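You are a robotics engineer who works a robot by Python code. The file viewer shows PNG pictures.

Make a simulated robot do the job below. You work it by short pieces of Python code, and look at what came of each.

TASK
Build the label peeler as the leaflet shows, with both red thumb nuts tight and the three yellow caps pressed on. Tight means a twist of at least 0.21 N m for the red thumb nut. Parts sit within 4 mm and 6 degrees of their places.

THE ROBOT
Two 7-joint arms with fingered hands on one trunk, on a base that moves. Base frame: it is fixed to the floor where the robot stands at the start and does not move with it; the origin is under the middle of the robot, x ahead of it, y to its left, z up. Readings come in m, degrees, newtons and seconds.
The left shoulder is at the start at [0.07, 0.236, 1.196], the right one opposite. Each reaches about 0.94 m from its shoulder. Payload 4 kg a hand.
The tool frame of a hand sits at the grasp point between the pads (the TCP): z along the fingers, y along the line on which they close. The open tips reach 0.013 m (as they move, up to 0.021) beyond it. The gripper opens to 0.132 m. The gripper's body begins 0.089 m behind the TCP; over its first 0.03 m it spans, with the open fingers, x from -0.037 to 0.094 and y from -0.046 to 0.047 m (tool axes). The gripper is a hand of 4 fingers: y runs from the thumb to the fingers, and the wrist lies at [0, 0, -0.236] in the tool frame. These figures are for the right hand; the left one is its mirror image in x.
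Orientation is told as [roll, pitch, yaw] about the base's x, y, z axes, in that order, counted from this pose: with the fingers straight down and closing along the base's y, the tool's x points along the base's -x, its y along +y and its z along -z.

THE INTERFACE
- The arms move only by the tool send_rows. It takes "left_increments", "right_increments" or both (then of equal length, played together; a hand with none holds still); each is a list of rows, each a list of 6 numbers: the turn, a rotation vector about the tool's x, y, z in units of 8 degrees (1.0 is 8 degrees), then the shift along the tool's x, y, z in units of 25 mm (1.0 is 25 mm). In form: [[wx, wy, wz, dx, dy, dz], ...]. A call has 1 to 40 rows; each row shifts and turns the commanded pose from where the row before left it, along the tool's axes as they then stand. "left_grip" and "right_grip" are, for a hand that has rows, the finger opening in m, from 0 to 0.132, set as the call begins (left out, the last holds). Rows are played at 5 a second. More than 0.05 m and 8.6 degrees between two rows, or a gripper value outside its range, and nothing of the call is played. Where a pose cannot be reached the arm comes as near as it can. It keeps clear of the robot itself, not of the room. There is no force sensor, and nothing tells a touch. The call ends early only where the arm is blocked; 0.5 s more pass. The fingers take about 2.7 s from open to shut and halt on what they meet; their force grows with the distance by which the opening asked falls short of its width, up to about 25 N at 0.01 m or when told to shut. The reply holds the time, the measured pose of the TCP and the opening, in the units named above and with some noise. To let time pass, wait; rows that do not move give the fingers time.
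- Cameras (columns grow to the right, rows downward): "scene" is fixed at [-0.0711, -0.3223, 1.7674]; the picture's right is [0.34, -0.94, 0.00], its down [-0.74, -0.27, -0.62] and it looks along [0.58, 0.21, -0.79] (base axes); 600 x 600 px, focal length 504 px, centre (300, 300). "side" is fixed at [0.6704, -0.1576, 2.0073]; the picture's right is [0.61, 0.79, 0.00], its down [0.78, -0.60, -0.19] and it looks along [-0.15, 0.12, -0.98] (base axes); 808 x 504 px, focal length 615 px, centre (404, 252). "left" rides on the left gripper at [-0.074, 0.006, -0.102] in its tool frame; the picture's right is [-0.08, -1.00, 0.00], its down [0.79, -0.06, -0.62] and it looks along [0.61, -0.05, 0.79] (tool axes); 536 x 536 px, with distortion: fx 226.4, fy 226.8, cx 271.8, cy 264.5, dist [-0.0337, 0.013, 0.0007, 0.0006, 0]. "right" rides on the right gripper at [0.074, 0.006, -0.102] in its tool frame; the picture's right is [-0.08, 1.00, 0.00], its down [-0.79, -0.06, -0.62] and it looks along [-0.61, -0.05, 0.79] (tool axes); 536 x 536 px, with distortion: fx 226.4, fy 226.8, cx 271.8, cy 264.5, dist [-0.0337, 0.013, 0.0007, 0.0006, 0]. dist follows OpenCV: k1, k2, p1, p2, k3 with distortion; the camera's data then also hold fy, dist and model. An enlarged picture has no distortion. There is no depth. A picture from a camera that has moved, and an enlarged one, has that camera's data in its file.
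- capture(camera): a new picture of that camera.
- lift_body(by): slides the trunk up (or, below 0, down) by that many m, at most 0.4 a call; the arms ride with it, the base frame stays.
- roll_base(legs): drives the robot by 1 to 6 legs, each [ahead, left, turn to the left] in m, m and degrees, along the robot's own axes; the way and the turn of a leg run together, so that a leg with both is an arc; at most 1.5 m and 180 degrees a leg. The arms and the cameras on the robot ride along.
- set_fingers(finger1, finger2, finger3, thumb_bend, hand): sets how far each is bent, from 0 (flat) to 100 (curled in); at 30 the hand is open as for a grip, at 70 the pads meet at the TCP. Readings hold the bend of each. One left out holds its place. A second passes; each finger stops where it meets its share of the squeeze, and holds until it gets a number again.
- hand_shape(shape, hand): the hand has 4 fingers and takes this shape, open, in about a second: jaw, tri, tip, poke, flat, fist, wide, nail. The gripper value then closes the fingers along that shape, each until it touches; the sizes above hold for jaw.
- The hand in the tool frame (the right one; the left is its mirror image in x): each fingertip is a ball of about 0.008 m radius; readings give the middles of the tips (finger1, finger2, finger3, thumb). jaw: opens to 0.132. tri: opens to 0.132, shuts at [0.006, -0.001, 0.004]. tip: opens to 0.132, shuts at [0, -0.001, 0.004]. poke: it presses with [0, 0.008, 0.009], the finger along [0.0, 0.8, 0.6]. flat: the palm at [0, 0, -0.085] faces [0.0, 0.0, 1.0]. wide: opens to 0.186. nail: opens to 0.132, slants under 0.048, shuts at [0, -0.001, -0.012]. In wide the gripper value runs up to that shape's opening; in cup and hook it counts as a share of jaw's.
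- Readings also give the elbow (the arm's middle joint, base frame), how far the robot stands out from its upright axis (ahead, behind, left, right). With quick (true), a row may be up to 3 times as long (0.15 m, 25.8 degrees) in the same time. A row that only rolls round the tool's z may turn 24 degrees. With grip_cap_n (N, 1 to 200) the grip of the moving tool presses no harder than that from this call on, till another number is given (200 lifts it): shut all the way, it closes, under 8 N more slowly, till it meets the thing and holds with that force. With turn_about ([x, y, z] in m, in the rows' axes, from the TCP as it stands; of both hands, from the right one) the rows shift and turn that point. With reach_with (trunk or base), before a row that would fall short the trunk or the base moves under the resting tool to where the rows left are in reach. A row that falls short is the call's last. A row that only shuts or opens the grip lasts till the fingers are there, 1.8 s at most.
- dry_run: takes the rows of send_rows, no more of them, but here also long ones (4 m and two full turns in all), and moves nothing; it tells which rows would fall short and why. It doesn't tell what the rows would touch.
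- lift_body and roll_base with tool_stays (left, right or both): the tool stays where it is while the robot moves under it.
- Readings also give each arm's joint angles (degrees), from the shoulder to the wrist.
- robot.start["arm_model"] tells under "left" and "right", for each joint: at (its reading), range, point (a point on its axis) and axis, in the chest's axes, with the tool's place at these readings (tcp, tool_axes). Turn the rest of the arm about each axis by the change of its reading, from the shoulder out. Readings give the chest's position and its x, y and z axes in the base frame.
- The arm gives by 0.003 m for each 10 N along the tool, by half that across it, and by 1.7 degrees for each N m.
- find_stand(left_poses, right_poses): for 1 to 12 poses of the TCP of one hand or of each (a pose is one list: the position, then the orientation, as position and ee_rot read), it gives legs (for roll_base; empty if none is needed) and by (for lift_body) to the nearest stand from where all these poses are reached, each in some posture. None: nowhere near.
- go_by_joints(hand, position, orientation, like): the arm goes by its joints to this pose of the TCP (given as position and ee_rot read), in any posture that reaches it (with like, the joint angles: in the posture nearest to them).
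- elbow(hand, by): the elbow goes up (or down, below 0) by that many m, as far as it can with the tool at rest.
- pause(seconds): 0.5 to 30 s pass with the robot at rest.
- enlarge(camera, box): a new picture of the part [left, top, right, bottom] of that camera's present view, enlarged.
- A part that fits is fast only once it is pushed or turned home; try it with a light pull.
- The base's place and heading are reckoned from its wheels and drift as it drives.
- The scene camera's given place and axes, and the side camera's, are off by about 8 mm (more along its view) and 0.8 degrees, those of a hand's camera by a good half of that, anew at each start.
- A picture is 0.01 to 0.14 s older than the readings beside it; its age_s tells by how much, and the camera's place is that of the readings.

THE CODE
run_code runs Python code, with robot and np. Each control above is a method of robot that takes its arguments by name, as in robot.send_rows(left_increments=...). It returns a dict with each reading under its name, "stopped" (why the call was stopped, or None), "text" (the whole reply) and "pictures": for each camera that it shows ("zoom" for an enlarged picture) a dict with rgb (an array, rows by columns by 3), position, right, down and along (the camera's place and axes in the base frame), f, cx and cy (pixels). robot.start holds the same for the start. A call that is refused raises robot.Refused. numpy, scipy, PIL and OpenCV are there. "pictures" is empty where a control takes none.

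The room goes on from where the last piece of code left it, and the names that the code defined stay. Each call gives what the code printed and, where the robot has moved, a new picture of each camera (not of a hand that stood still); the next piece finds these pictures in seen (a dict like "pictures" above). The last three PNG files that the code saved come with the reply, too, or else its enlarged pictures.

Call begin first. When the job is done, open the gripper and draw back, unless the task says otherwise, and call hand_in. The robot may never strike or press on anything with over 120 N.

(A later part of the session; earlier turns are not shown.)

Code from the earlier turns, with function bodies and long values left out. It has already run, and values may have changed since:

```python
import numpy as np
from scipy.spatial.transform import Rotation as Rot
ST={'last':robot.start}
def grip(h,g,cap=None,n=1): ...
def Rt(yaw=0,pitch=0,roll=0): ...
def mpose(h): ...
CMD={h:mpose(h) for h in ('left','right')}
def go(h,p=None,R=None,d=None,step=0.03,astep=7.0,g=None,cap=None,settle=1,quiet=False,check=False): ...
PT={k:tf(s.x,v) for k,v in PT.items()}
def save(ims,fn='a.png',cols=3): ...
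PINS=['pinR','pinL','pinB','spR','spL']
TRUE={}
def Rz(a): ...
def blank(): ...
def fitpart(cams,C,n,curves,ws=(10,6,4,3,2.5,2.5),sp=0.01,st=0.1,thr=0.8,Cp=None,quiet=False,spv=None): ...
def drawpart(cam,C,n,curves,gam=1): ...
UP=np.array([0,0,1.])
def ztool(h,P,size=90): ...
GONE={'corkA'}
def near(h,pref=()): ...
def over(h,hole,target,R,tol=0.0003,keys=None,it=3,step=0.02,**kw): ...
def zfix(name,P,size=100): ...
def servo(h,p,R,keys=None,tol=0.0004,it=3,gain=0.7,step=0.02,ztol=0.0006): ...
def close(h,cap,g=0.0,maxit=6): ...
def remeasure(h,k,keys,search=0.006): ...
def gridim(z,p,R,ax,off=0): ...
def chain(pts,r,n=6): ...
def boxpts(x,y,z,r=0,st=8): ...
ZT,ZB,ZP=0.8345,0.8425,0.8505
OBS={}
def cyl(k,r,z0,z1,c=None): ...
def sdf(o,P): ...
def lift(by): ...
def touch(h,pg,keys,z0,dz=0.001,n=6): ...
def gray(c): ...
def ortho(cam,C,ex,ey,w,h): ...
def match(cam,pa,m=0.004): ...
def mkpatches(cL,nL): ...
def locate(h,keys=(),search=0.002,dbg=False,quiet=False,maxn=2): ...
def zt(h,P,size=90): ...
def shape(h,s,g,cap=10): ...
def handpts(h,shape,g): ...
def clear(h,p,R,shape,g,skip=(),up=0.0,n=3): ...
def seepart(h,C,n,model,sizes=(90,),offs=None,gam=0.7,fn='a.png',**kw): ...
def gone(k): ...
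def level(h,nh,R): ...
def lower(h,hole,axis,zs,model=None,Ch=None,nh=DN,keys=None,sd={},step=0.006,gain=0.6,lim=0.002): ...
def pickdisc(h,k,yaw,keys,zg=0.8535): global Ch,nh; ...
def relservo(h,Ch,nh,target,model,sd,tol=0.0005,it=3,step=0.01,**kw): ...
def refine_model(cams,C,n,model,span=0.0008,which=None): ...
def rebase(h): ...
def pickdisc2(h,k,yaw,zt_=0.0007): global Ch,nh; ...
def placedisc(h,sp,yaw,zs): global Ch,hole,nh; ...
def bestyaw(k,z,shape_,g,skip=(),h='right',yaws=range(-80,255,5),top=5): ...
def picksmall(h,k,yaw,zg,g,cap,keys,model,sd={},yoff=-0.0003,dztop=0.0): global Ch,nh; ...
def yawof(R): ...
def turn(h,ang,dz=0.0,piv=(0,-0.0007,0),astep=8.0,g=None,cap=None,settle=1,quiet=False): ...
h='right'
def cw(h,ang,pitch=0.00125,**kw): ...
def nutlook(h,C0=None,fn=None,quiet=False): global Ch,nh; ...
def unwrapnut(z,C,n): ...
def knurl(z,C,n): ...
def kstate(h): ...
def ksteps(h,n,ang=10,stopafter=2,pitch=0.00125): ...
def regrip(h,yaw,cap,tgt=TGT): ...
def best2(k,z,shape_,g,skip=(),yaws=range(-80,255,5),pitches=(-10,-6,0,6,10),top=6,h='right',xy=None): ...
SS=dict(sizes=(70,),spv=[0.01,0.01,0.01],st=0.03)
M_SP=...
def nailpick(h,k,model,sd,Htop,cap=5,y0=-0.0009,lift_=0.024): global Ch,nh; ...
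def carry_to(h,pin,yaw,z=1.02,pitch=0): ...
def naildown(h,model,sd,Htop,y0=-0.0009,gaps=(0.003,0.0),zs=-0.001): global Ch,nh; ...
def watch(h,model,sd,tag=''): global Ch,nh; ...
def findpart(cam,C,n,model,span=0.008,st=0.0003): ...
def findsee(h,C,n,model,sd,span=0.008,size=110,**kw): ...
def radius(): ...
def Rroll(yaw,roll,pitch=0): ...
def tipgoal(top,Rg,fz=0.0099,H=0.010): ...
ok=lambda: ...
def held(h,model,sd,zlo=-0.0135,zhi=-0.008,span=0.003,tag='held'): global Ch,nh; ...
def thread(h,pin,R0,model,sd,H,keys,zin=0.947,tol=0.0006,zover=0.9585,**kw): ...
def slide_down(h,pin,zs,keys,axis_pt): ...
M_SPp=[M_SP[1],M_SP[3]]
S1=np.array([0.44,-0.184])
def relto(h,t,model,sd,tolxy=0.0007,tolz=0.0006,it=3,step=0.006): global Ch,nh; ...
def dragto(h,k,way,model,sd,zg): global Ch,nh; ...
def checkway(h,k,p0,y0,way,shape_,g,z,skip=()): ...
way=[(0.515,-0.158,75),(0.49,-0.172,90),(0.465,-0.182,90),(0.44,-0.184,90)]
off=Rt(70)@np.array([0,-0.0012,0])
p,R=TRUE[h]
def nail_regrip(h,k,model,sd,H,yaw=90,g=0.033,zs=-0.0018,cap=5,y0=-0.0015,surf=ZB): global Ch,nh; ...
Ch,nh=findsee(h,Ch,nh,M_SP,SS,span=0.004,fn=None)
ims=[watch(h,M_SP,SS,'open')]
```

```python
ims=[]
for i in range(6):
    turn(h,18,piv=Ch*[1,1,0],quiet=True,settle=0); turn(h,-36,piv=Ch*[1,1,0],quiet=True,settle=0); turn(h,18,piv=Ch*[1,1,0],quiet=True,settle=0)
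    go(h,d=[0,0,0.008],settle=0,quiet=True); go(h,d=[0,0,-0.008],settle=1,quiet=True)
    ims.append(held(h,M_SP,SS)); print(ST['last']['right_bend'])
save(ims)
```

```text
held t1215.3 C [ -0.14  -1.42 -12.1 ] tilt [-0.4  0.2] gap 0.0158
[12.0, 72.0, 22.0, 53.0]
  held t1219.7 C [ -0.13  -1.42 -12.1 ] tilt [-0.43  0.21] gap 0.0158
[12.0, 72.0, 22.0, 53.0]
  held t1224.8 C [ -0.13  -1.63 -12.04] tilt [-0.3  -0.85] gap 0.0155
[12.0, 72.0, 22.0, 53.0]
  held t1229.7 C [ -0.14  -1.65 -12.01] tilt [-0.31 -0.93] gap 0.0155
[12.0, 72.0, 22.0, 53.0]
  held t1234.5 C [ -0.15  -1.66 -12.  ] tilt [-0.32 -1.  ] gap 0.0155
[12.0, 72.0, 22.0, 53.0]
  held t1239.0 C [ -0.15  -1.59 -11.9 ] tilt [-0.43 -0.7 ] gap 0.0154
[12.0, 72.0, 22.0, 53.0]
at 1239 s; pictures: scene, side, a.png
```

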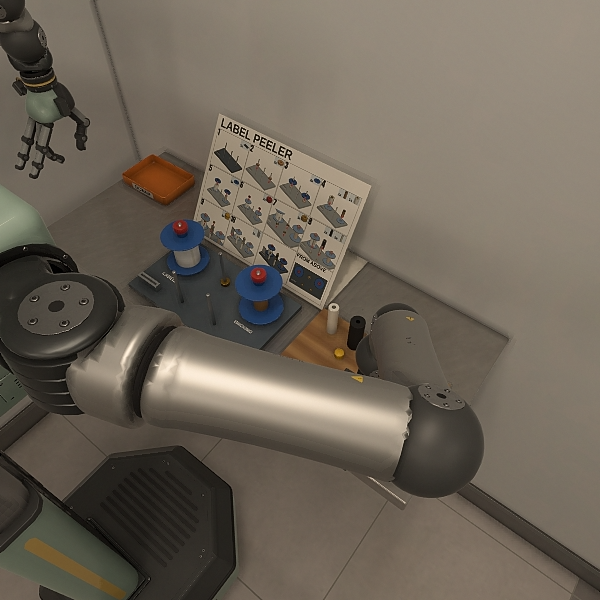

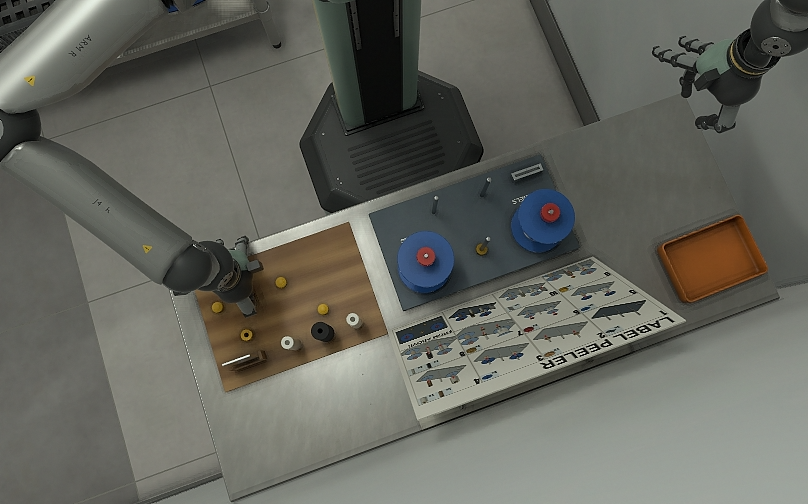

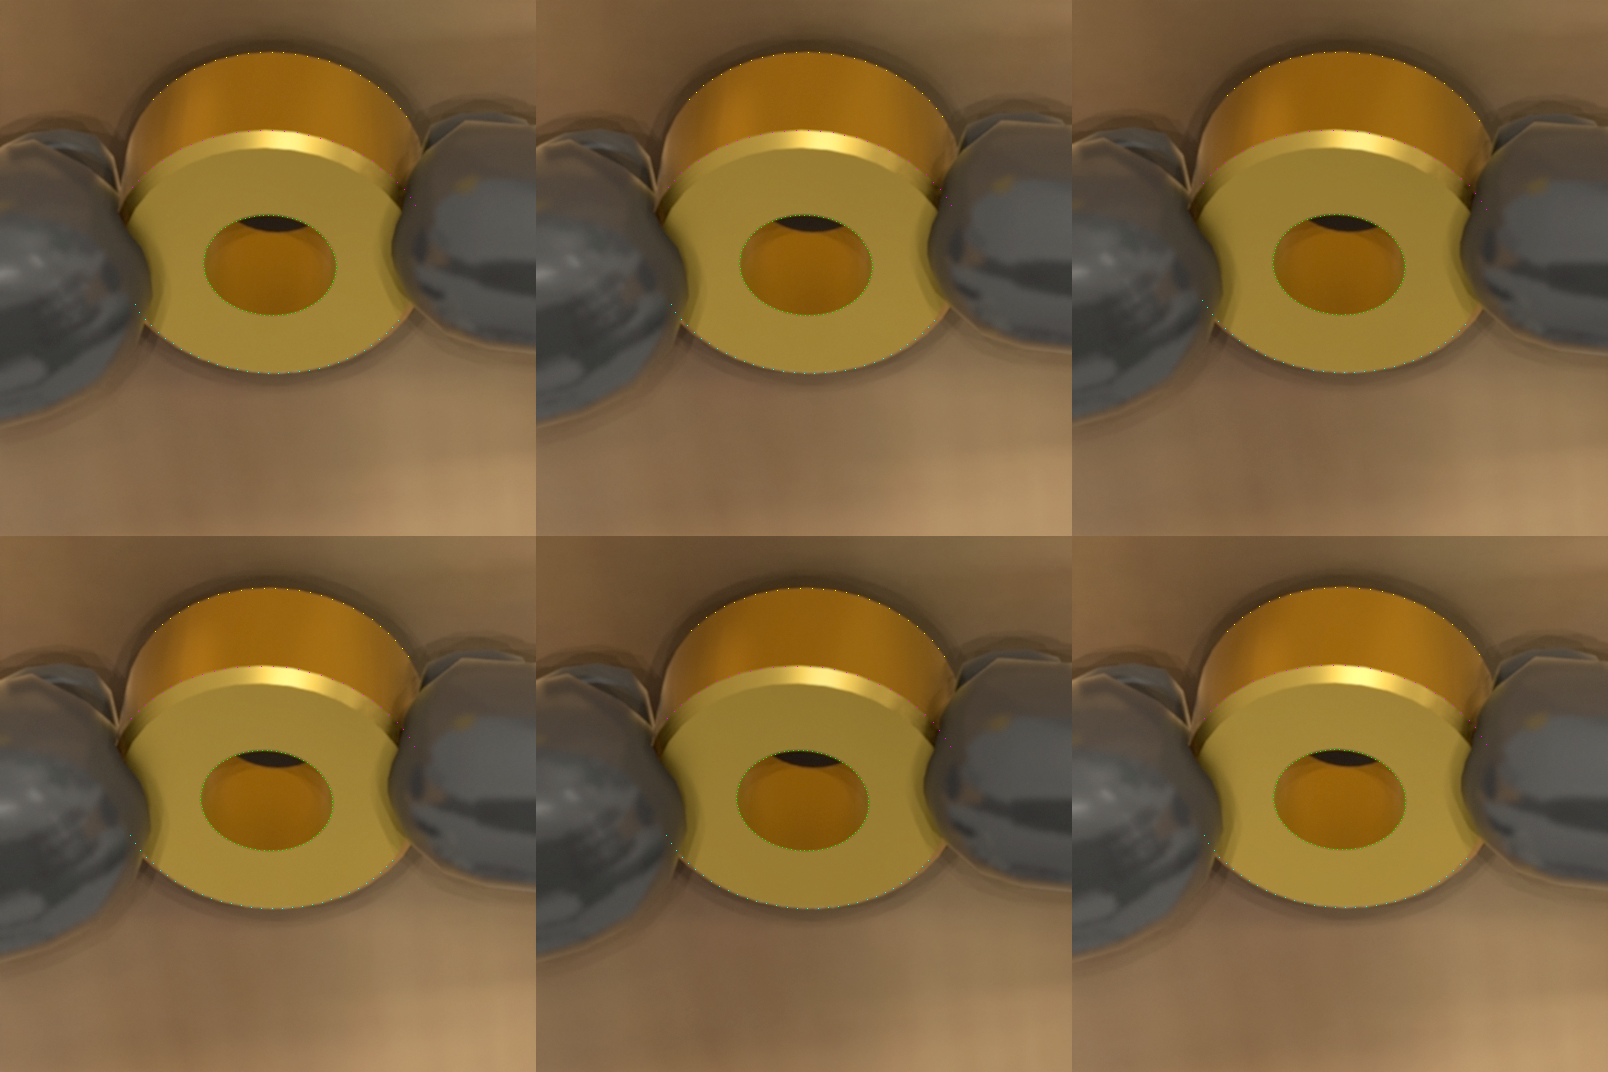

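```python
def ferry(h,pin,yaw,model,sd,H,ztr=0.992,zo=0.968,**kw):
    p=CMD[h][0]; go(h,[p[0],p[1],0.872],step=0.008,settle=0,quiet=True)
    go(h,[0.47,0.005,0.872],step=0.025,settle=0,quiet=True); held(h,model,sd,**kw)
    go(h,[0.47,0.02,ztr],step=0.025,settle=0,quiet=True)
    Rg=level(h,nh,Rt(yaw)) if False else Rot.from_rotvec(np.cross(Rt(yaw)@nh,UP)).as_matrix()@Rt(yaw); hole=Ch-nh*H; xy=PT[pin][:2]-(Rg@hole)[:2]
    go(h,[xy[0],xy[1],ztr],Rg,step=0.025,settle=0,quiet=True)
    go(h,[xy[0],xy[1],zo],step=0.012,settle=1,quiet=True); return Rg
Rg=ferry(h,'pinL',65,M_SP,SS,0.010,zhi=-0.011)
hole=thread(h,'pinL',Rg,M_SP,SS,0.010,['pinB','pinR'],zhi=-0.004)
```

```text
held t1242.9 C [ -0.27  -1.68 -11.71] tilt [-0.33 -0.88] gap 0.0154
  held t1248.3 C [ -0.34  -1.8  -11.72] tilt [-0.32 -0.98] gap 0.0156
  hole err mm [ 1.94 -0.27 12.45] tilt 0.3 (5, 1)
  held t1249.5 C [ -0.31  -1.79 -11.75] tilt [-0.32 -0.99] gap 0.0156
  hole err mm [-0.94  0.03 -0.22] tilt 0.3 (4, 1)
  held t1250.0 C [ -0.32  -1.79 -11.74] tilt [-0.3  -0.97] gap 0.0156
  hole err mm [-0.67 -0.11 -0.08] tilt 0.3 (5, 0)
  held t1250.5 C [ -0.32  -1.8  -11.74] tilt [-0.3 -1. ] gap 0.0156
  hole err mm [-0.08  0.43  0.69] tilt 0.4 (4, 2)
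  held t1251.8 C [-2.12 -3.25 -9.64] tilt [ 1.6  -2.15] gap 0.0135
  in: hole [0.4334 0.2994 0.9442] off [1.29 1.33] z lag mm -0.7
at 1252 s; pictures: scene, right, side, a.png
```

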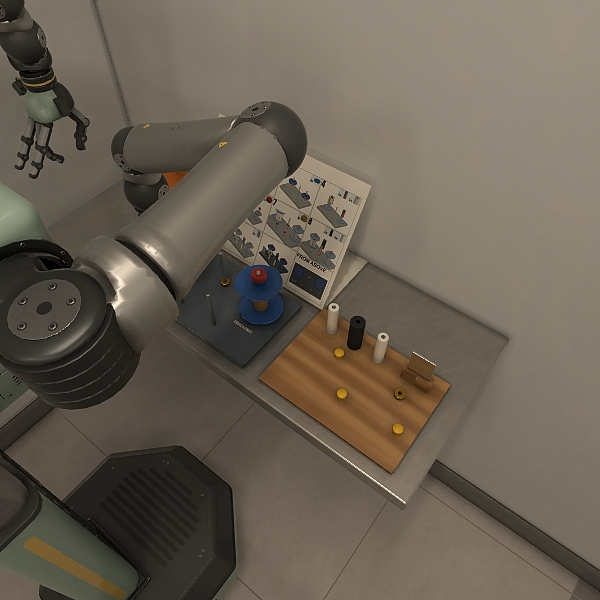

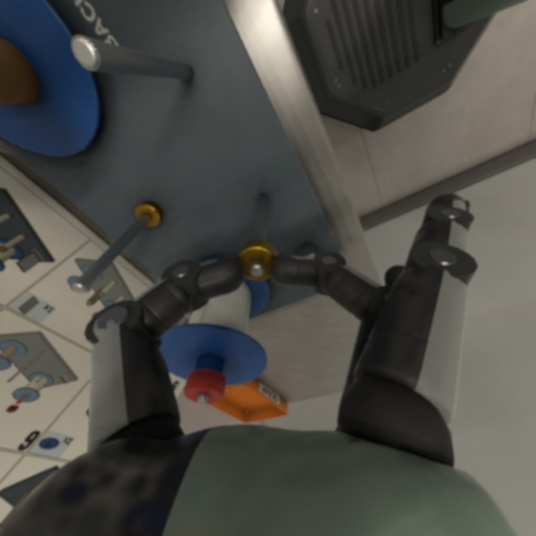

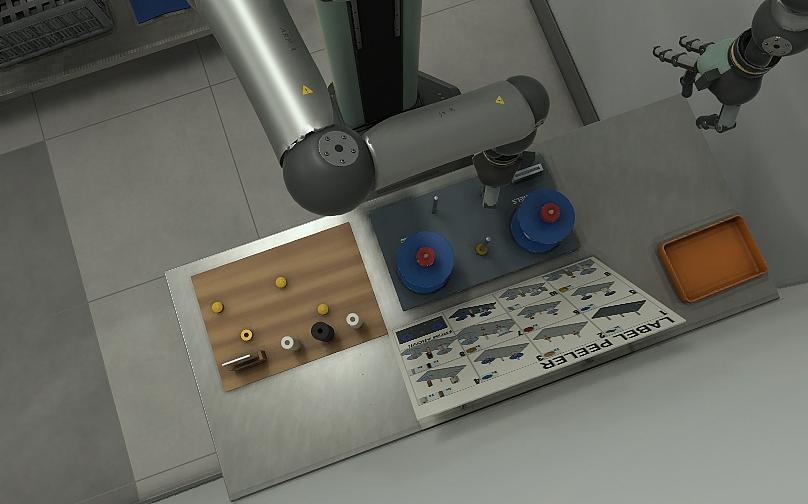

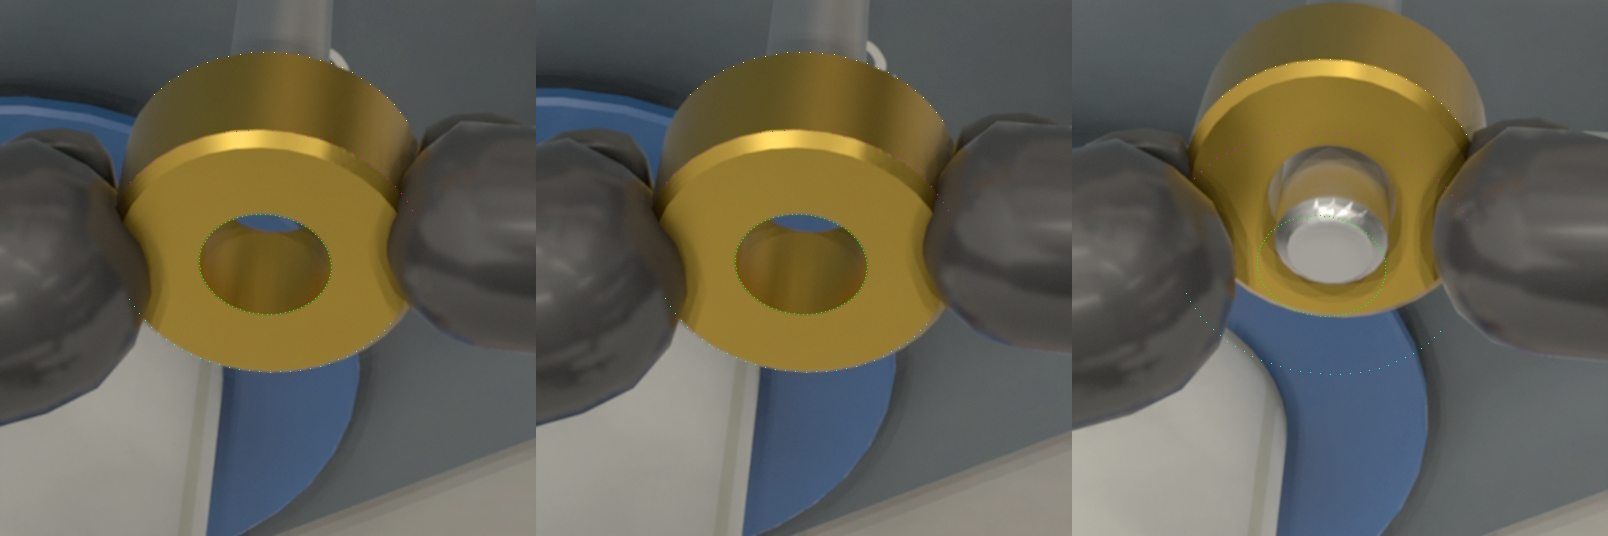

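```python
def seatcheck(h,pin,keys):
    grip(h,0.034,cap=5); grip(h,0.034,n=1)
    p,R=locate(h,keys,quiet=True); rebase(h)
    go(h,d=[0,0,0.02],step=0.01,settle=2,quiet=True); p,R=locate(h,keys)
    z=zt(h,np.r_[PT[pin][:2],0.8605],70); C=findpart(z,np.r_[PT[pin][:2],0.8605],UP,M_SPp,0.002); C,n=fitpart([z],C,UP,M_SPp,ws=(8,5,3,2.5),spv=[0.0005,0.0005,0.005],st=0.01)
    go(h,[CMD[h][0][0],CMD[h][0][1],1.02],step=0.02,settle=0,quiet=True); cyl('spc'+pin,0.011,0.8505,0.8605,PT[pin]); return drawpart(z,C,n,M_SP,0.6)
ims=slide_down(h,'pinL',[0.925,0.90,0.882],['pinB','pinR'],np.array([0,-0.002,-0.004]))
ims.append(seatcheck(h,'pinL',['pinB','pinR'])); save(ims,cols=2)
```

```text
z 0.9263 off [ 0.21 -0.19] lag 1.3 gap 0.0131 (3, 0)
  z 0.9004 off [-0.66 -0.3 ] lag 0.4 gap 0.0064 (2, 0)
  z 0.8832 off [0.55 1.05] lag 1.2 gap 0.0055 (2, 0)
  loc 0 [] true [0.4321 0.2978 0.9015] true-cmd [ 0.71 -1.4   0.24] [ 0.03 -0.01 -0.09] sd [1. 1. 1.] res -1.0
  part C [431.96 298.05 860.47] n [-0.0028 -0.0009  1.    ] inl [1.0, 1.0] rms 0.17 sd [0.2  0.28 0.78] [0.26 0.24]
at 1260 s; pictures: scene, right, side, a.png
```

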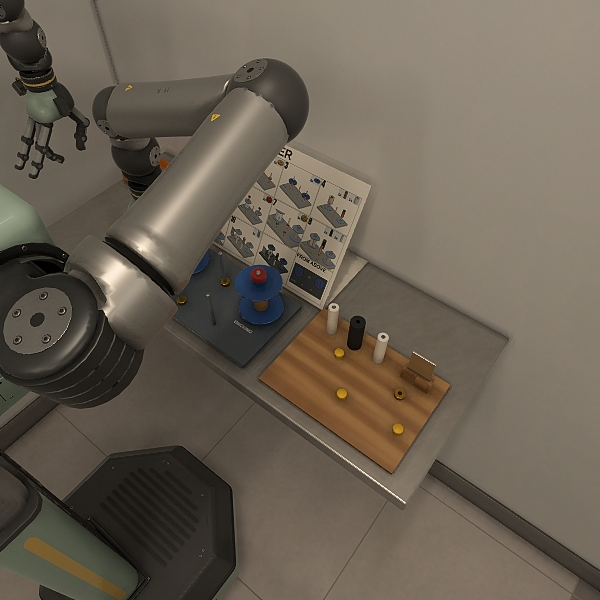

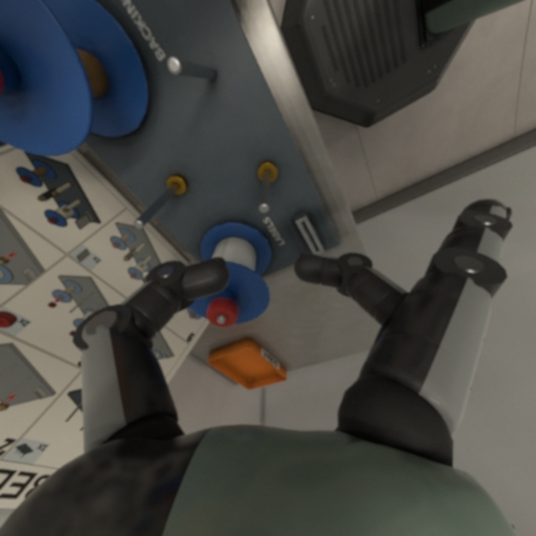

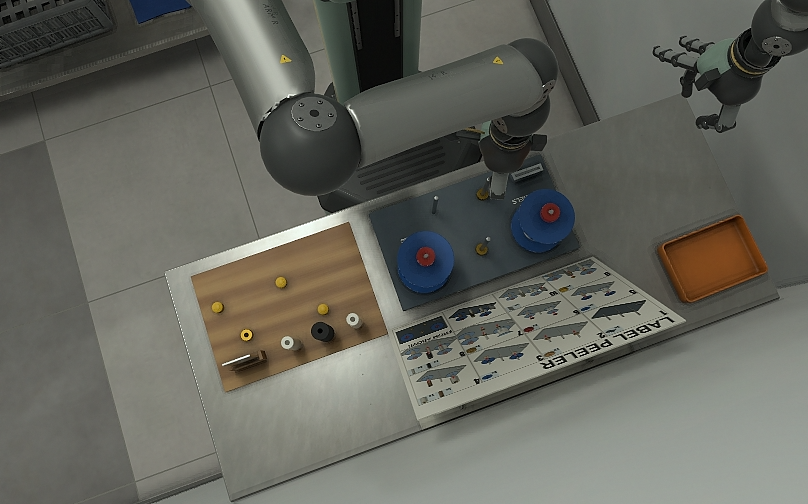

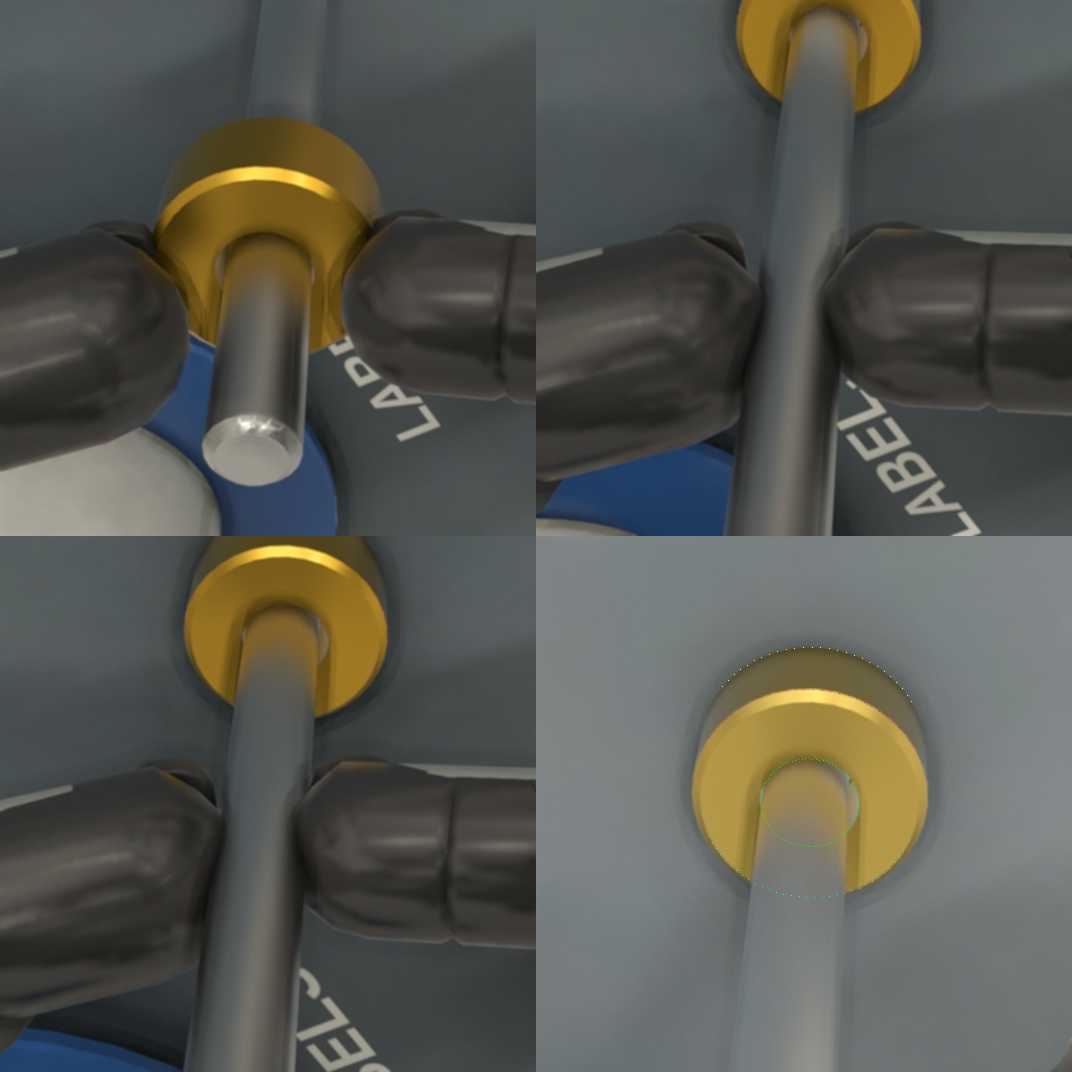

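```python
way=[(0.515,-0.206,20),(0.50,-0.195,45),(0.485,-0.187,75),(0.465,-0.184,90),(0.44,-0.184,90)]
checkway(h,'brC',PT['brC'],15,way,'jaw',0.03,ZB+0.015)
go(h,[0.50,0.0,1.02],Rt(40),check=True,settle=0,quiet=True)
go(h,[0.52,-0.2126,1.02],Rt(15),check=True,settle=0,quiet=True)
shape(h,'jaw',0.031,cap=10)
go(h,[0.526,-0.2126,0.96],Rt(15),check=True,settle=2); locate(h,['brC','whB','blk','whA'],maxn=4); rebase(h)
off=Rt(15)@np.array([0,-0.0005,0])
servo(h,np.r_[(PT['brC']-off)[:2],0.885],Rt(15),keys=['brC','whB','blk','whA'],tol=0.001,step=0.015)
p,R=TRUE[h]; Ch,nh=findsee(h,R.T@(PT['brC']-p),R.T@UP,M_SP,SS,span=0.003,fn=None)
relto(h,[0,0,0.009],M_SP,SS); relto(h,[0,0,0.005],M_SP,SS)
close(h,2,g=0.015); ims=[watch(h,M_SP,SS,'closed')]
ims+=dragto(h,'brC',way,M_SP,SS,0.005); save(ims)
```

```text
way clearance ('peel', 5.9)
right t1270.9 cmd [ 0.526  -0.2126  0.96  ] err mm [ 0.9 -0.  -1.4] deg [0.  0.  0.2] gap 0.0323 q [108, 65, -128, 97, -68, 5, 15]
  loc 5 ['brC', 'whA'] true [ 0.5266 -0.2122  0.959 ] true-cmd [ 0.63  0.4  -1.03] [-0.   -0.02  0.21] sd [0.1  0.08 0.13] res 1.2
  servo err mm [-0.16 -0.22  0.15] n (0, 2) tries 2 true-cmd [-1.2 -0.3  0.1] [ 0.07  0.   -0.28]
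  part C [-0.25 -0.42 32.79] n [ 0.0018  0.0018 -1.    ] inl [1.0, 1.0, 0.81, 0.89] rms 0.23 sd [0.07 0.02 0.14] [0.17 0.26]
  relto [0. 0. 9.] got [-0.3 -0.1  9.1] mpose-cmd [-0.1 -1.4 -1.1]
  relto [0. 0. 5.] got [ 0.5 -0.1  4.8] mpose-cmd [ 0.5 -0.4 -0.2]
  closed after 3 gap 0.0172 [[0.0231, 0.0142, 0.0052], [-0.0004, 0.0173, 0.0056], [-0.024, 0.0147, 0.005], [-0.0011, -0.019, 0.0037]]
closed t1279.6 C [0.52 0.23 5.28] tilt [0.27 0.25] gap 0.0172 [[-0.4, 17.3, 5.6], [-1.1, -19.0, 3.7]] [14. 15.] [66.0, 64.0, 66.0, 65.0]
  drag [ 0.5156 -0.207   0.8524] in tool [ 0.2 -0.3  5.1] gap 0.0173
  drag [ 0.4998 -0.1951  0.8521] in tool [ 0.1 -0.4  5.3] gap 0.0174
  drag [ 0.4843 -0.1873  0.8521] in tool [-0.  -0.4  5.3] gap 0.0174
  drag [ 0.4665 -0.1832  0.8515] in tool [-0.2 -0.6  5.2] gap 0.0174
  drag [ 0.4405 -0.1839  0.8515] in tool [-0.1 -0.6  5. ] gap 0.0174
at 1286 s; pictures: scene, right, side, a.png
```

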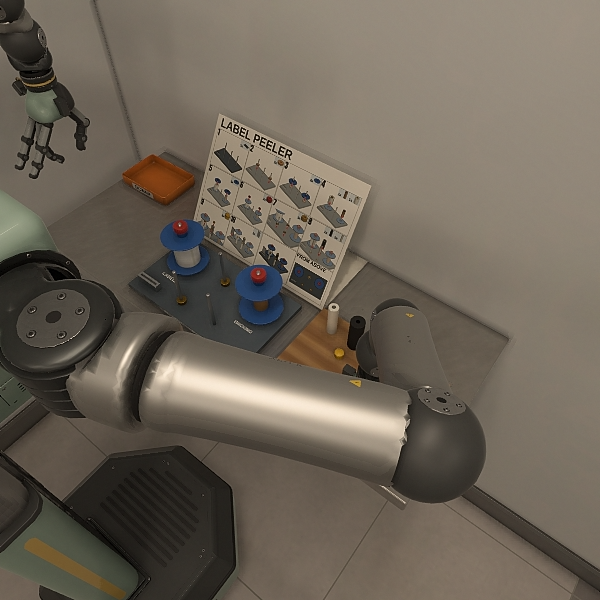

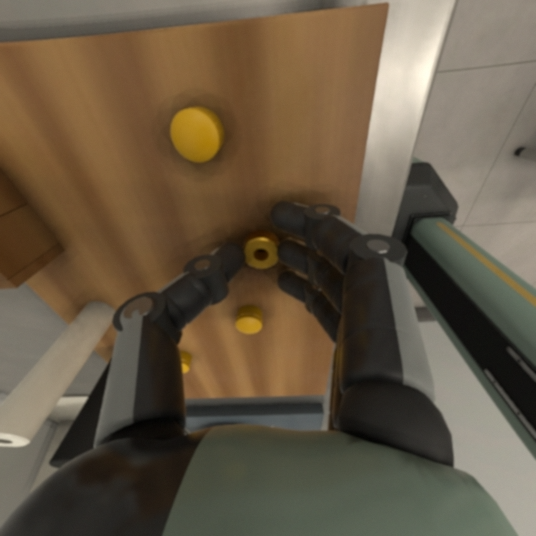

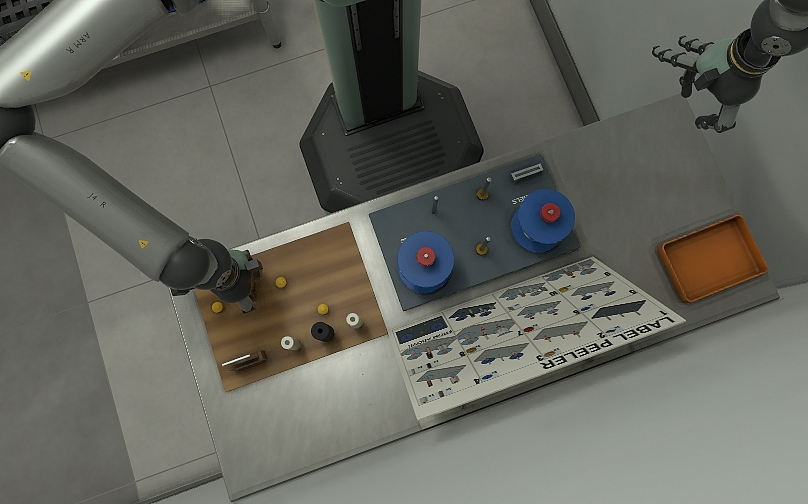

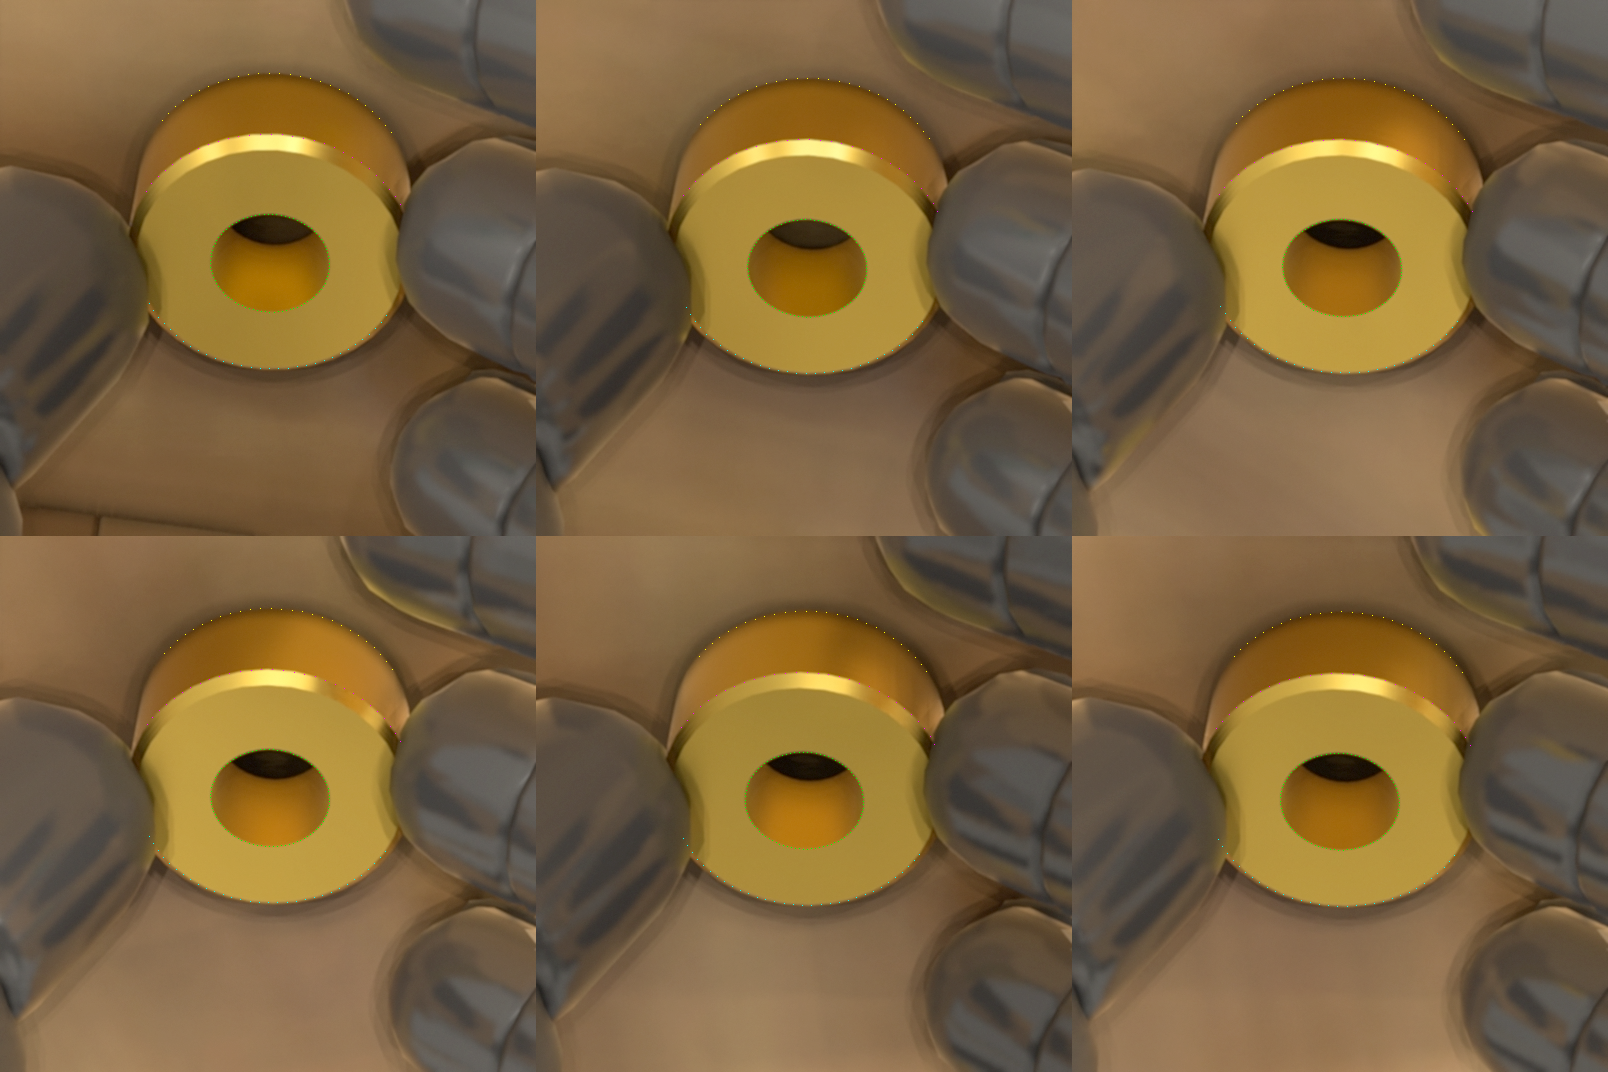

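```python
grip(h,0.031,cap=5); grip(h,0.031,n=2); Ch,nh=findsee(h,Ch,nh,M_SP,SS,span=0.004,fn=None)
nail_regrip(h,'brC',M_SP,SS,0.010)
ims=[watch(h,M_SP,SS,'open')]
close(h,5); gone('brC'); ims.append(held(h,M_SP,SS))
go(h,d=[0,0,0.005],settle=1,quiet=True); held(h,M_SP,SS)
def shake(h,model,sd,n=2,**kw):
    for i in range(n):
        turn(h,15,piv=Ch*[1,1,0],quiet=True,settle=0); turn(h,-30,piv=Ch*[1,1,0],quiet=True,settle=0); turn(h,15,piv=Ch*[1,1,0],quiet=True,settle=0)
        go(h,d=[0,0,0.008],settle=0,quiet=True); go(h,d=[0,0,-0.008],settle=1,quiet=True)
        im=held(h,model,sd,**kw)
    return im
ims.append(shake(h,M_SP,SS,2)); save(ims)
```

```text
part C [-0.59 -0.28  6.36] n [ 0.0224  0.0027 -0.9997] inl [1.0, 0.93, 0.97, 0.63] rms 0.49 sd [0.1  0.02 0.14] [0.18 0.25]
  part C [ 1.11 -2.36  7.12] n [ 0.0017  0.0132 -0.9999] inl [1.0, 1.0, 0.97, 0.89] rms 0.27 sd [0.07 0.02 0.11] [0.13 0.18]
 gap 0.003 target [ 0.  -1.5 -8.8] got [ 0.1 -0.9 -8.7] mpose-cmd [ 1.  -0.7  1.8] [[-0.0006, 0.0249, -0.0108], [0.0001, -0.0263, -0.0122]]
 gap 0.0 target [  0.   -1.4 -11.8] got [  0.2  -1.5 -12.2] mpose-cmd [-0.5 -1.3  1.6] [[-0.0006, 0.0249, -0.0108], [0.0001, -0.0263, -0.0122]]
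open t1299.1 C [  0.22  -1.53 -12.28] tilt [0.04 0.66] gap 0.0328 [[-0.6, 24.9, -10.8], [0.1, -26.3, -12.2]] [102. 102.] [1.0, 65.0, 2.0, 50.0]
  closed after 3 gap 0.0148 [[0.0231, 0.0848, -0.0007], [-0.0003, 0.0137, -0.0093], [-0.0236, 0.0905, -0.0029], [-0.0006, -0.0187, -0.0116]]
  held t1302.4 C [  0.39  -0.99 -12.14] tilt [0.1  0.85] gap 0.0148
  held t1302.9 C [  0.42  -0.98 -12.05] tilt [0.21 1.16] gap 0.0149
  held t1306.9 C [  0.41  -0.99 -12.04] tilt [0.22 1.13] gap 0.0149
  held t1311.2 C [  0.41  -1.24 -12.42] tilt [-0.07 -1.29] gap 0.0156
at 1311 s; pictures: scene, right, side, a.png
```

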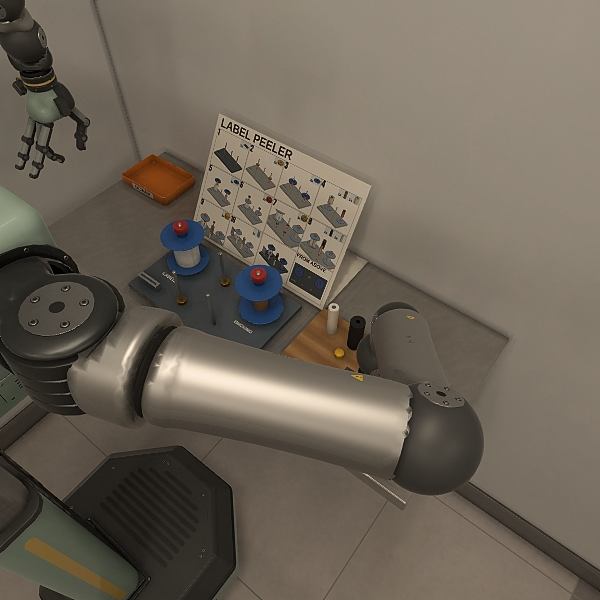

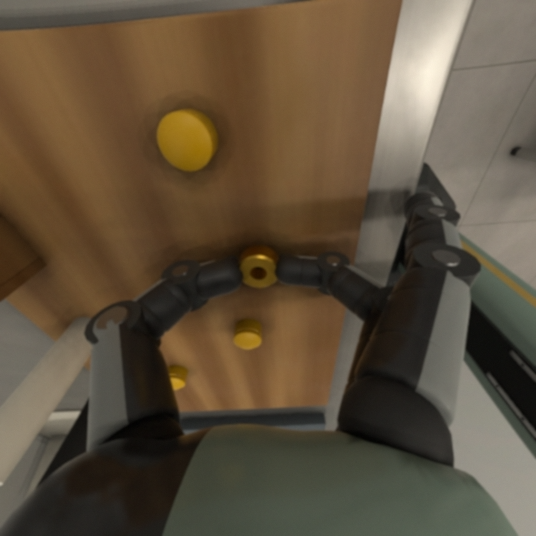

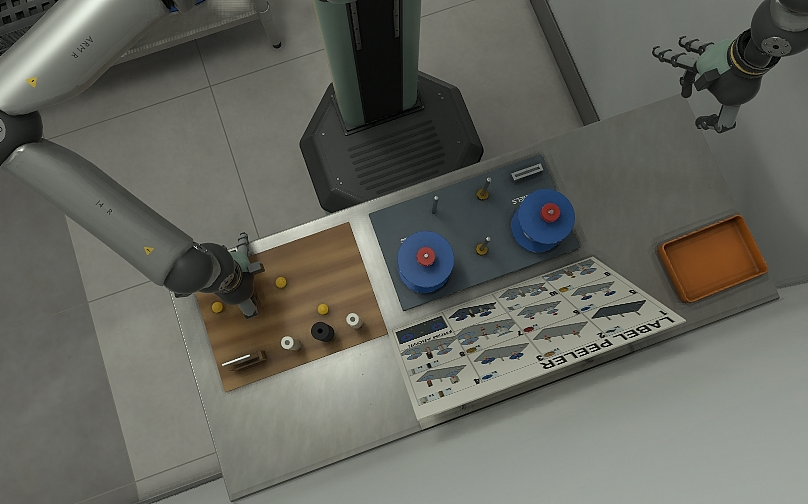

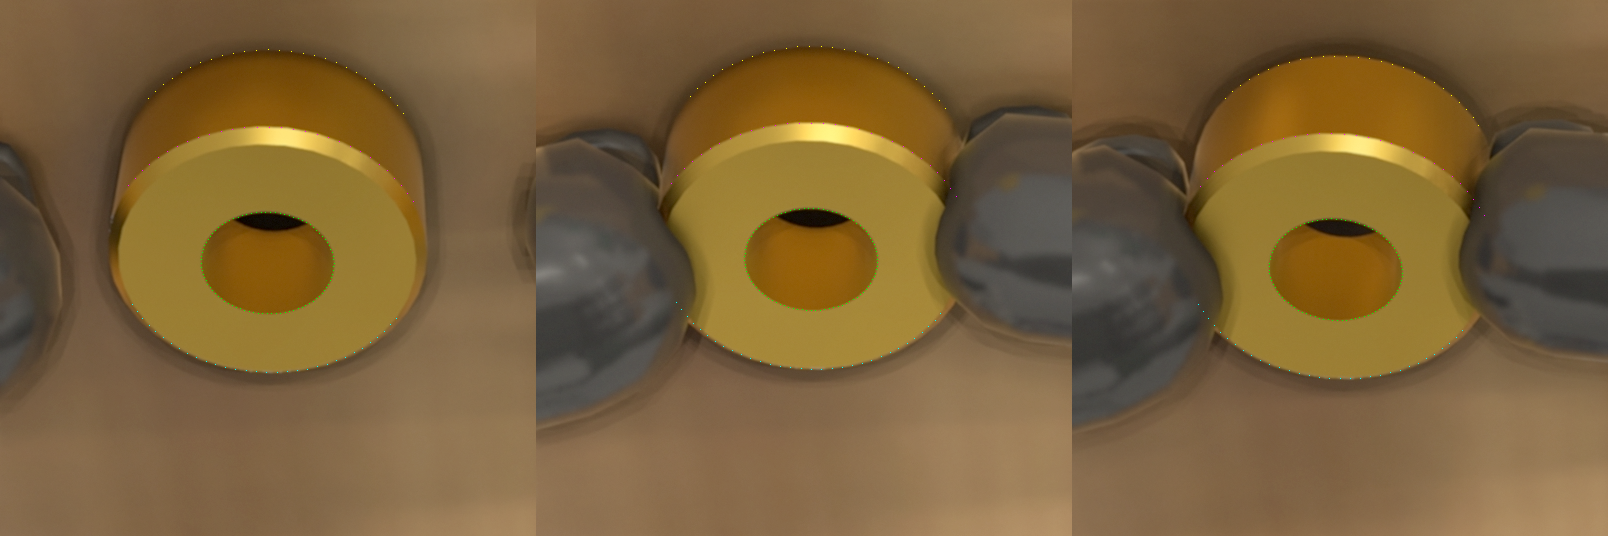

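```python
Rg=ferry(h,'pinR',112,M_SP,SS,0.010,zhi=-0.011)
hole=thread(h,'pinR',Rg,M_SP,SS,0.010,['pinL','pinB'],zhi=-0.002,span=0.007)
ims=slide_down(h,'pinR',[0.92,0.895,0.882],['pinL','pinB'],np.array([0,-0.002,-0.004]))
ims.append(seatcheck(h,'pinR',['pinL','pinB'])); save(ims,cols=2)
```

```text
held t1315.0 C [  0.25  -1.19 -12.01] tilt [ 0.27 -0.91] gap 0.0155
  held t1320.0 C [  0.23  -0.39 -12.17] tilt [0.52 4.02] gap 0.015
  hole err mm [ 0.73 -1.25 12.25] tilt 5.2 (9, 1)
  held t1320.8 C [  0.17  -0.45 -12.07] tilt [0.51 4.16] gap 0.0149
  hole err mm [-0.17  0.74 -0.48] tilt 0.1 (4, 1)
  held t1321.5 C [  0.15  -0.78 -12.13] tilt [0.38 3.57] gap 0.015
  hole err mm [-0.06 -0.2   0.07] tilt 0.6 (4, 1)
  held t1322.7 C [  0.36  -1.47 -12.62] tilt [-0.   -6.09] gap 0.0136
  in: hole [0.4307 0.1985 0.9499] off [0.09 0.31] z lag mm 2.3
  z 0.9182 off [0.75 0.77] lag -1.8 gap 0.0133 (2, 0)
  z 0.8962 off [0.46 0.01] lag 1.2 gap 0.0131 (2, 0)
  z 0.8820 off [ 0.25 -0.03] lag 0.0 gap 0.0131 (2, 0)
  loc 2 [] true [0.4291 0.1967 0.9022] true-cmd [ 0.72 -0.36  0.53] [-0.08 -0.05 -0.07] sd [0.12 0.12 0.33] res 0.0
  part C [430.89 198.24 860.51] n [-0.0009 -0.0013  1.    ] inl [1.0, 0.93] rms 0.16 sd [0.1  0.33 0.82] [0.28 0.23]
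at 1330 s; pictures: scene, right, side, a.png
```

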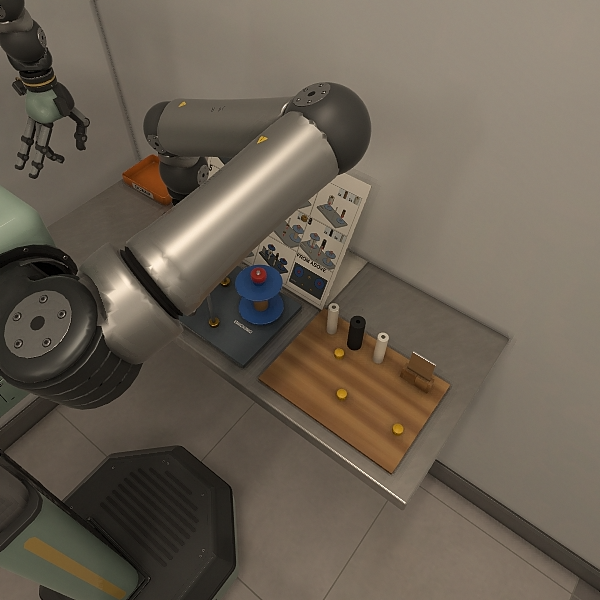

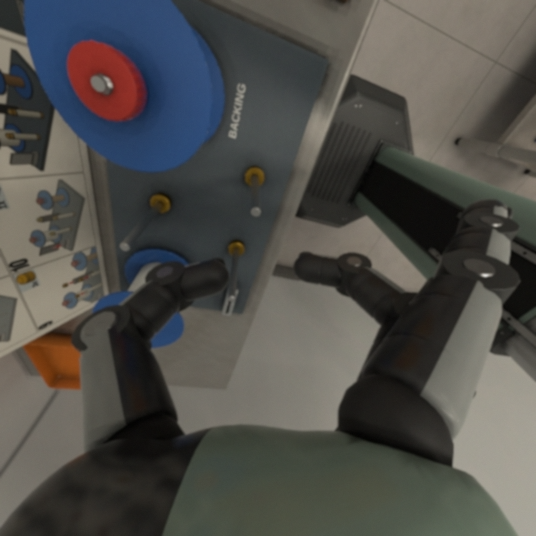

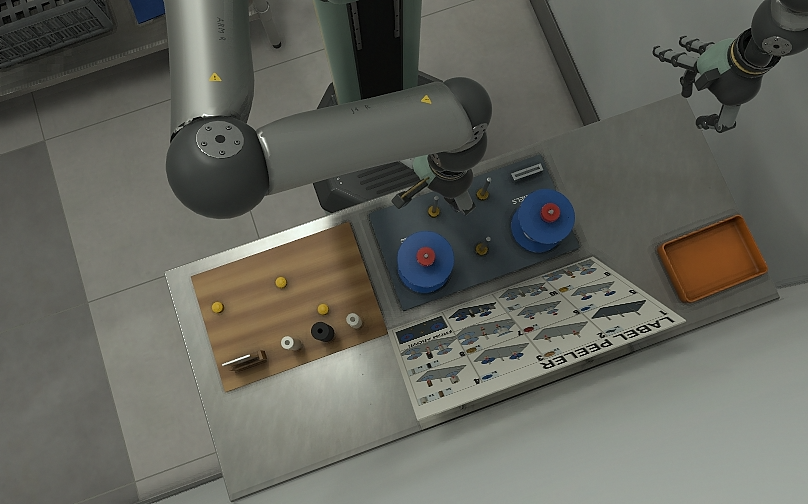

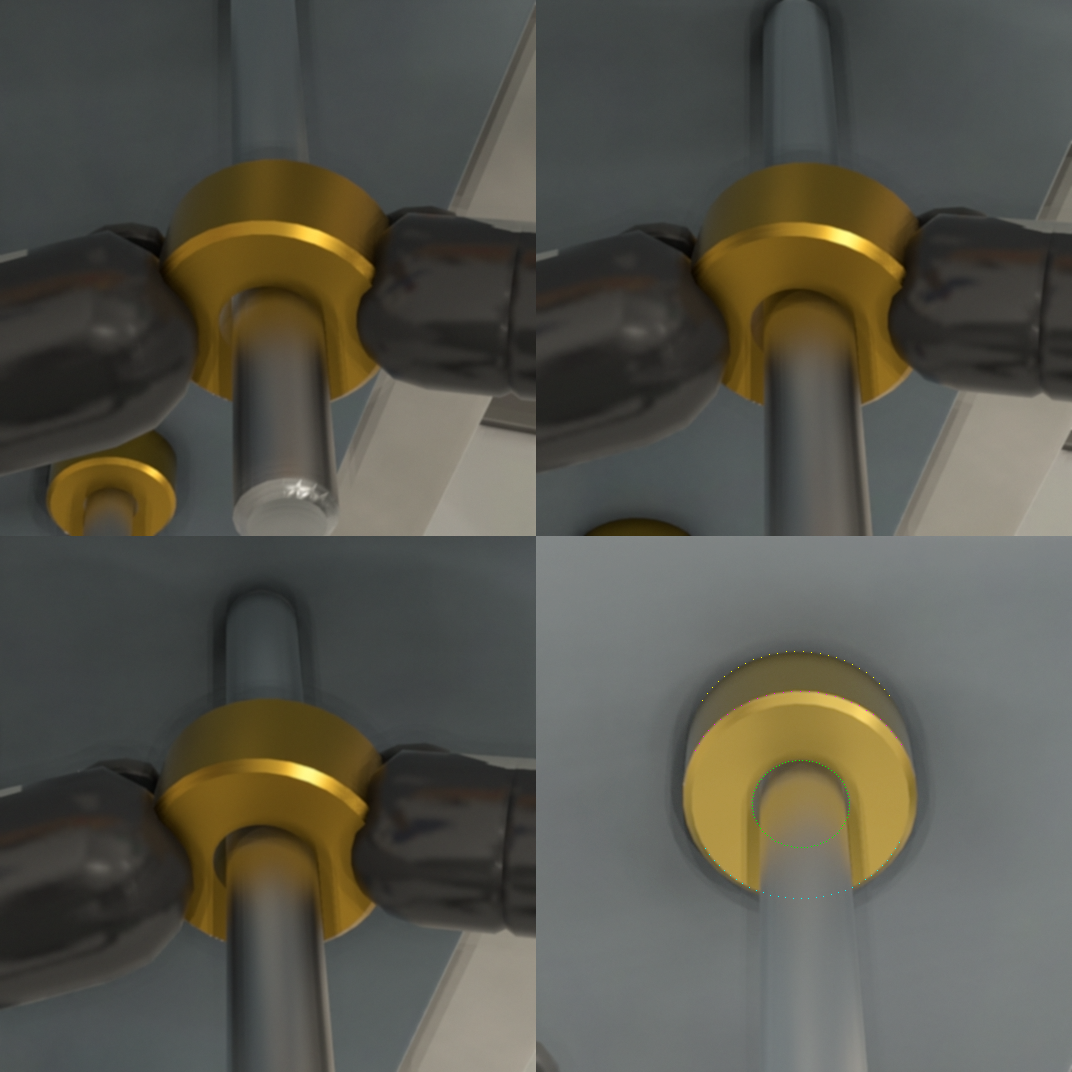

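```python
go(h,[0.50,0.05,1.03],Rt(90),check=True,settle=0,quiet=True)
go(h,[0.5765,-0.0738,1.0],Rt(90),check=True,settle=0,quiet=True)
shape(h,'tip',0.048,cap=10)
for k in ('blk','whA','whB'): print(k,clear(h,np.r_[PT[k][:2],0.9145],Rt(90),'tip',0.048,skip=(k,),up=0.15,n=3))
for k in PINS: bestyaw(k,0.9325,'tip',0.046,top=6,skip=('spcB','spc'+k))
locate(h,['whA','whB','blk'],maxn=3); rebase(h)
off=Rt(90)@np.array([0,-0.0006,0])
servo(h,np.r_[(PT['blk']-off)[:2],0.945],Rt(90),keys=['whA','whB','blk'],tol=0.0007,step=0.015)
z=zt(h,PT['blk']-[0,0,0.028],130)
def rollmodel(r,H=0.084,ch=0.0008,rh=0.0045): return [('c',rh,0,0,356,None),('c',r-ch,0,110,250,None),('c',r,-H,-65,65,None),('l',r,-H+0.002,-0.002,1,None),('l',r,-H+0.002,-0.002,-1,None)]
M_BLK=rollmodel(0.016)
refine_model([z],PT['blk'],UP,M_BLK)
save([drawpart(z,PT['blk'],UP,M_BLK,0.45),drawpart(zt(h,PT['blk'],70),PT['blk'],UP,M_BLK,0.45)])
```

```text
blk [('capA', 45.3), ('whA', 47.2), ('whB', 48.0)]
whA [('leaflet', 31.8), ('blk', 43.0), ('capA', 55.2)]
whB [('blk', 42.2), ('capB', 54.6), ('board', 58.5)]
pinR tip [(145, [('redA', 49.5), ('pinL', 51.0)]), (140, [('uRf', 48.5), ('redA', 49.7)]), (150, [('pinL', 47.5), ('redA', 49.5)]), (135, [('uRf', 45.1), ('redA', 50.5)]), (155, [('pinL', 44.3), ('uRf', 45.6)]), (130, [('uRf', 41.7), ('redA', 52.2)])]
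pinL tip [(40, [('slot', 51.5), ('pinB', 53.2)]), (35, [('slot', 50.2), ('pinR', 52.2)]), (45, [('pinB', 50.2), ('slot', 53.4)]), (30, [('pinR', 48.7), ('slot', 49.5)]), (50, [('pinB', 47.7), ('slot', 55.8)]), (55, [('pinB', 45.7), ('uLf', 53.3)])]
pinB tip [(-65, [('leaflet', 26.1), ('uLf', 27.1)]), (245, [('leaflet', 25.5), ('uRf', 29.5)]), (-70, [('leaflet', 24.6), ('uLf', 33.8)]), (250, [('leaflet', 24.3), ('uRf', 36.1)]), (-75, [('leaflet', 23.8), ('uLf', 40.3)]), (-80, [('leaflet', 23.7), ('uLf', 46.6)])]
spR tip [(-80, [('uRf', -11.1), ('coreR', 6.5)]), (-75, [('uRf', -11.1), ('coreR', 6.5)]), (-70, [('uRf', -11.1), ('coreR', 6.5)]), (-65, [('uRf', -11.1), ('coreR', 6.5)]), (-60, [('uRf', -11.1), ('coreR', 6.5)]), (-55, [('uRf', -11.1), ('coreR', 6.5)])]
spL tip [(-80, [('uLf', -11.1), ('rollL', -6.5)]), (-75, [('uLf', -11.1), ('rollL', -6.5)]), (-70, [('uLf', -11.1), ('rollL', -6.5)]), (-65, [('uLf', -11.1), ('rollL', -6.5)]), (-60, [('uLf', -11.1), ('rollL', -6.5)]), (-55, [('uLf', -11.1), ('rollL', -6.5)])]
  loc 12 ['whA', 'whB'] true [ 0.5763 -0.0725  1.0001] true-cmd [-0.17  1.25  0.12] [0.06 0.01 0.36] sd [0.07 0.05 0.12] res 1.2
  servo err mm [0.15 0.63 0.42] n (5, 3) tries 1 true-cmd [0.1 0.6 0.4] [-0.03  0.12 -0.14]
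  curve 0 ('c', 0.0045, 0) delta mm [0.04]
  curve 1 ('c', 0.0152, 0) delta mm [0.13]
  curve 2 ('c', 0.016, -0.084) delta mm [-0.12]
  curve 3 ('l', 0.016, -0.082) delta mm [-0.09]
  curve 4 ('l', 0.016, -0.082) delta mm [-0.09]
at 1340 s; pictures: scene, right, side, a.png
```

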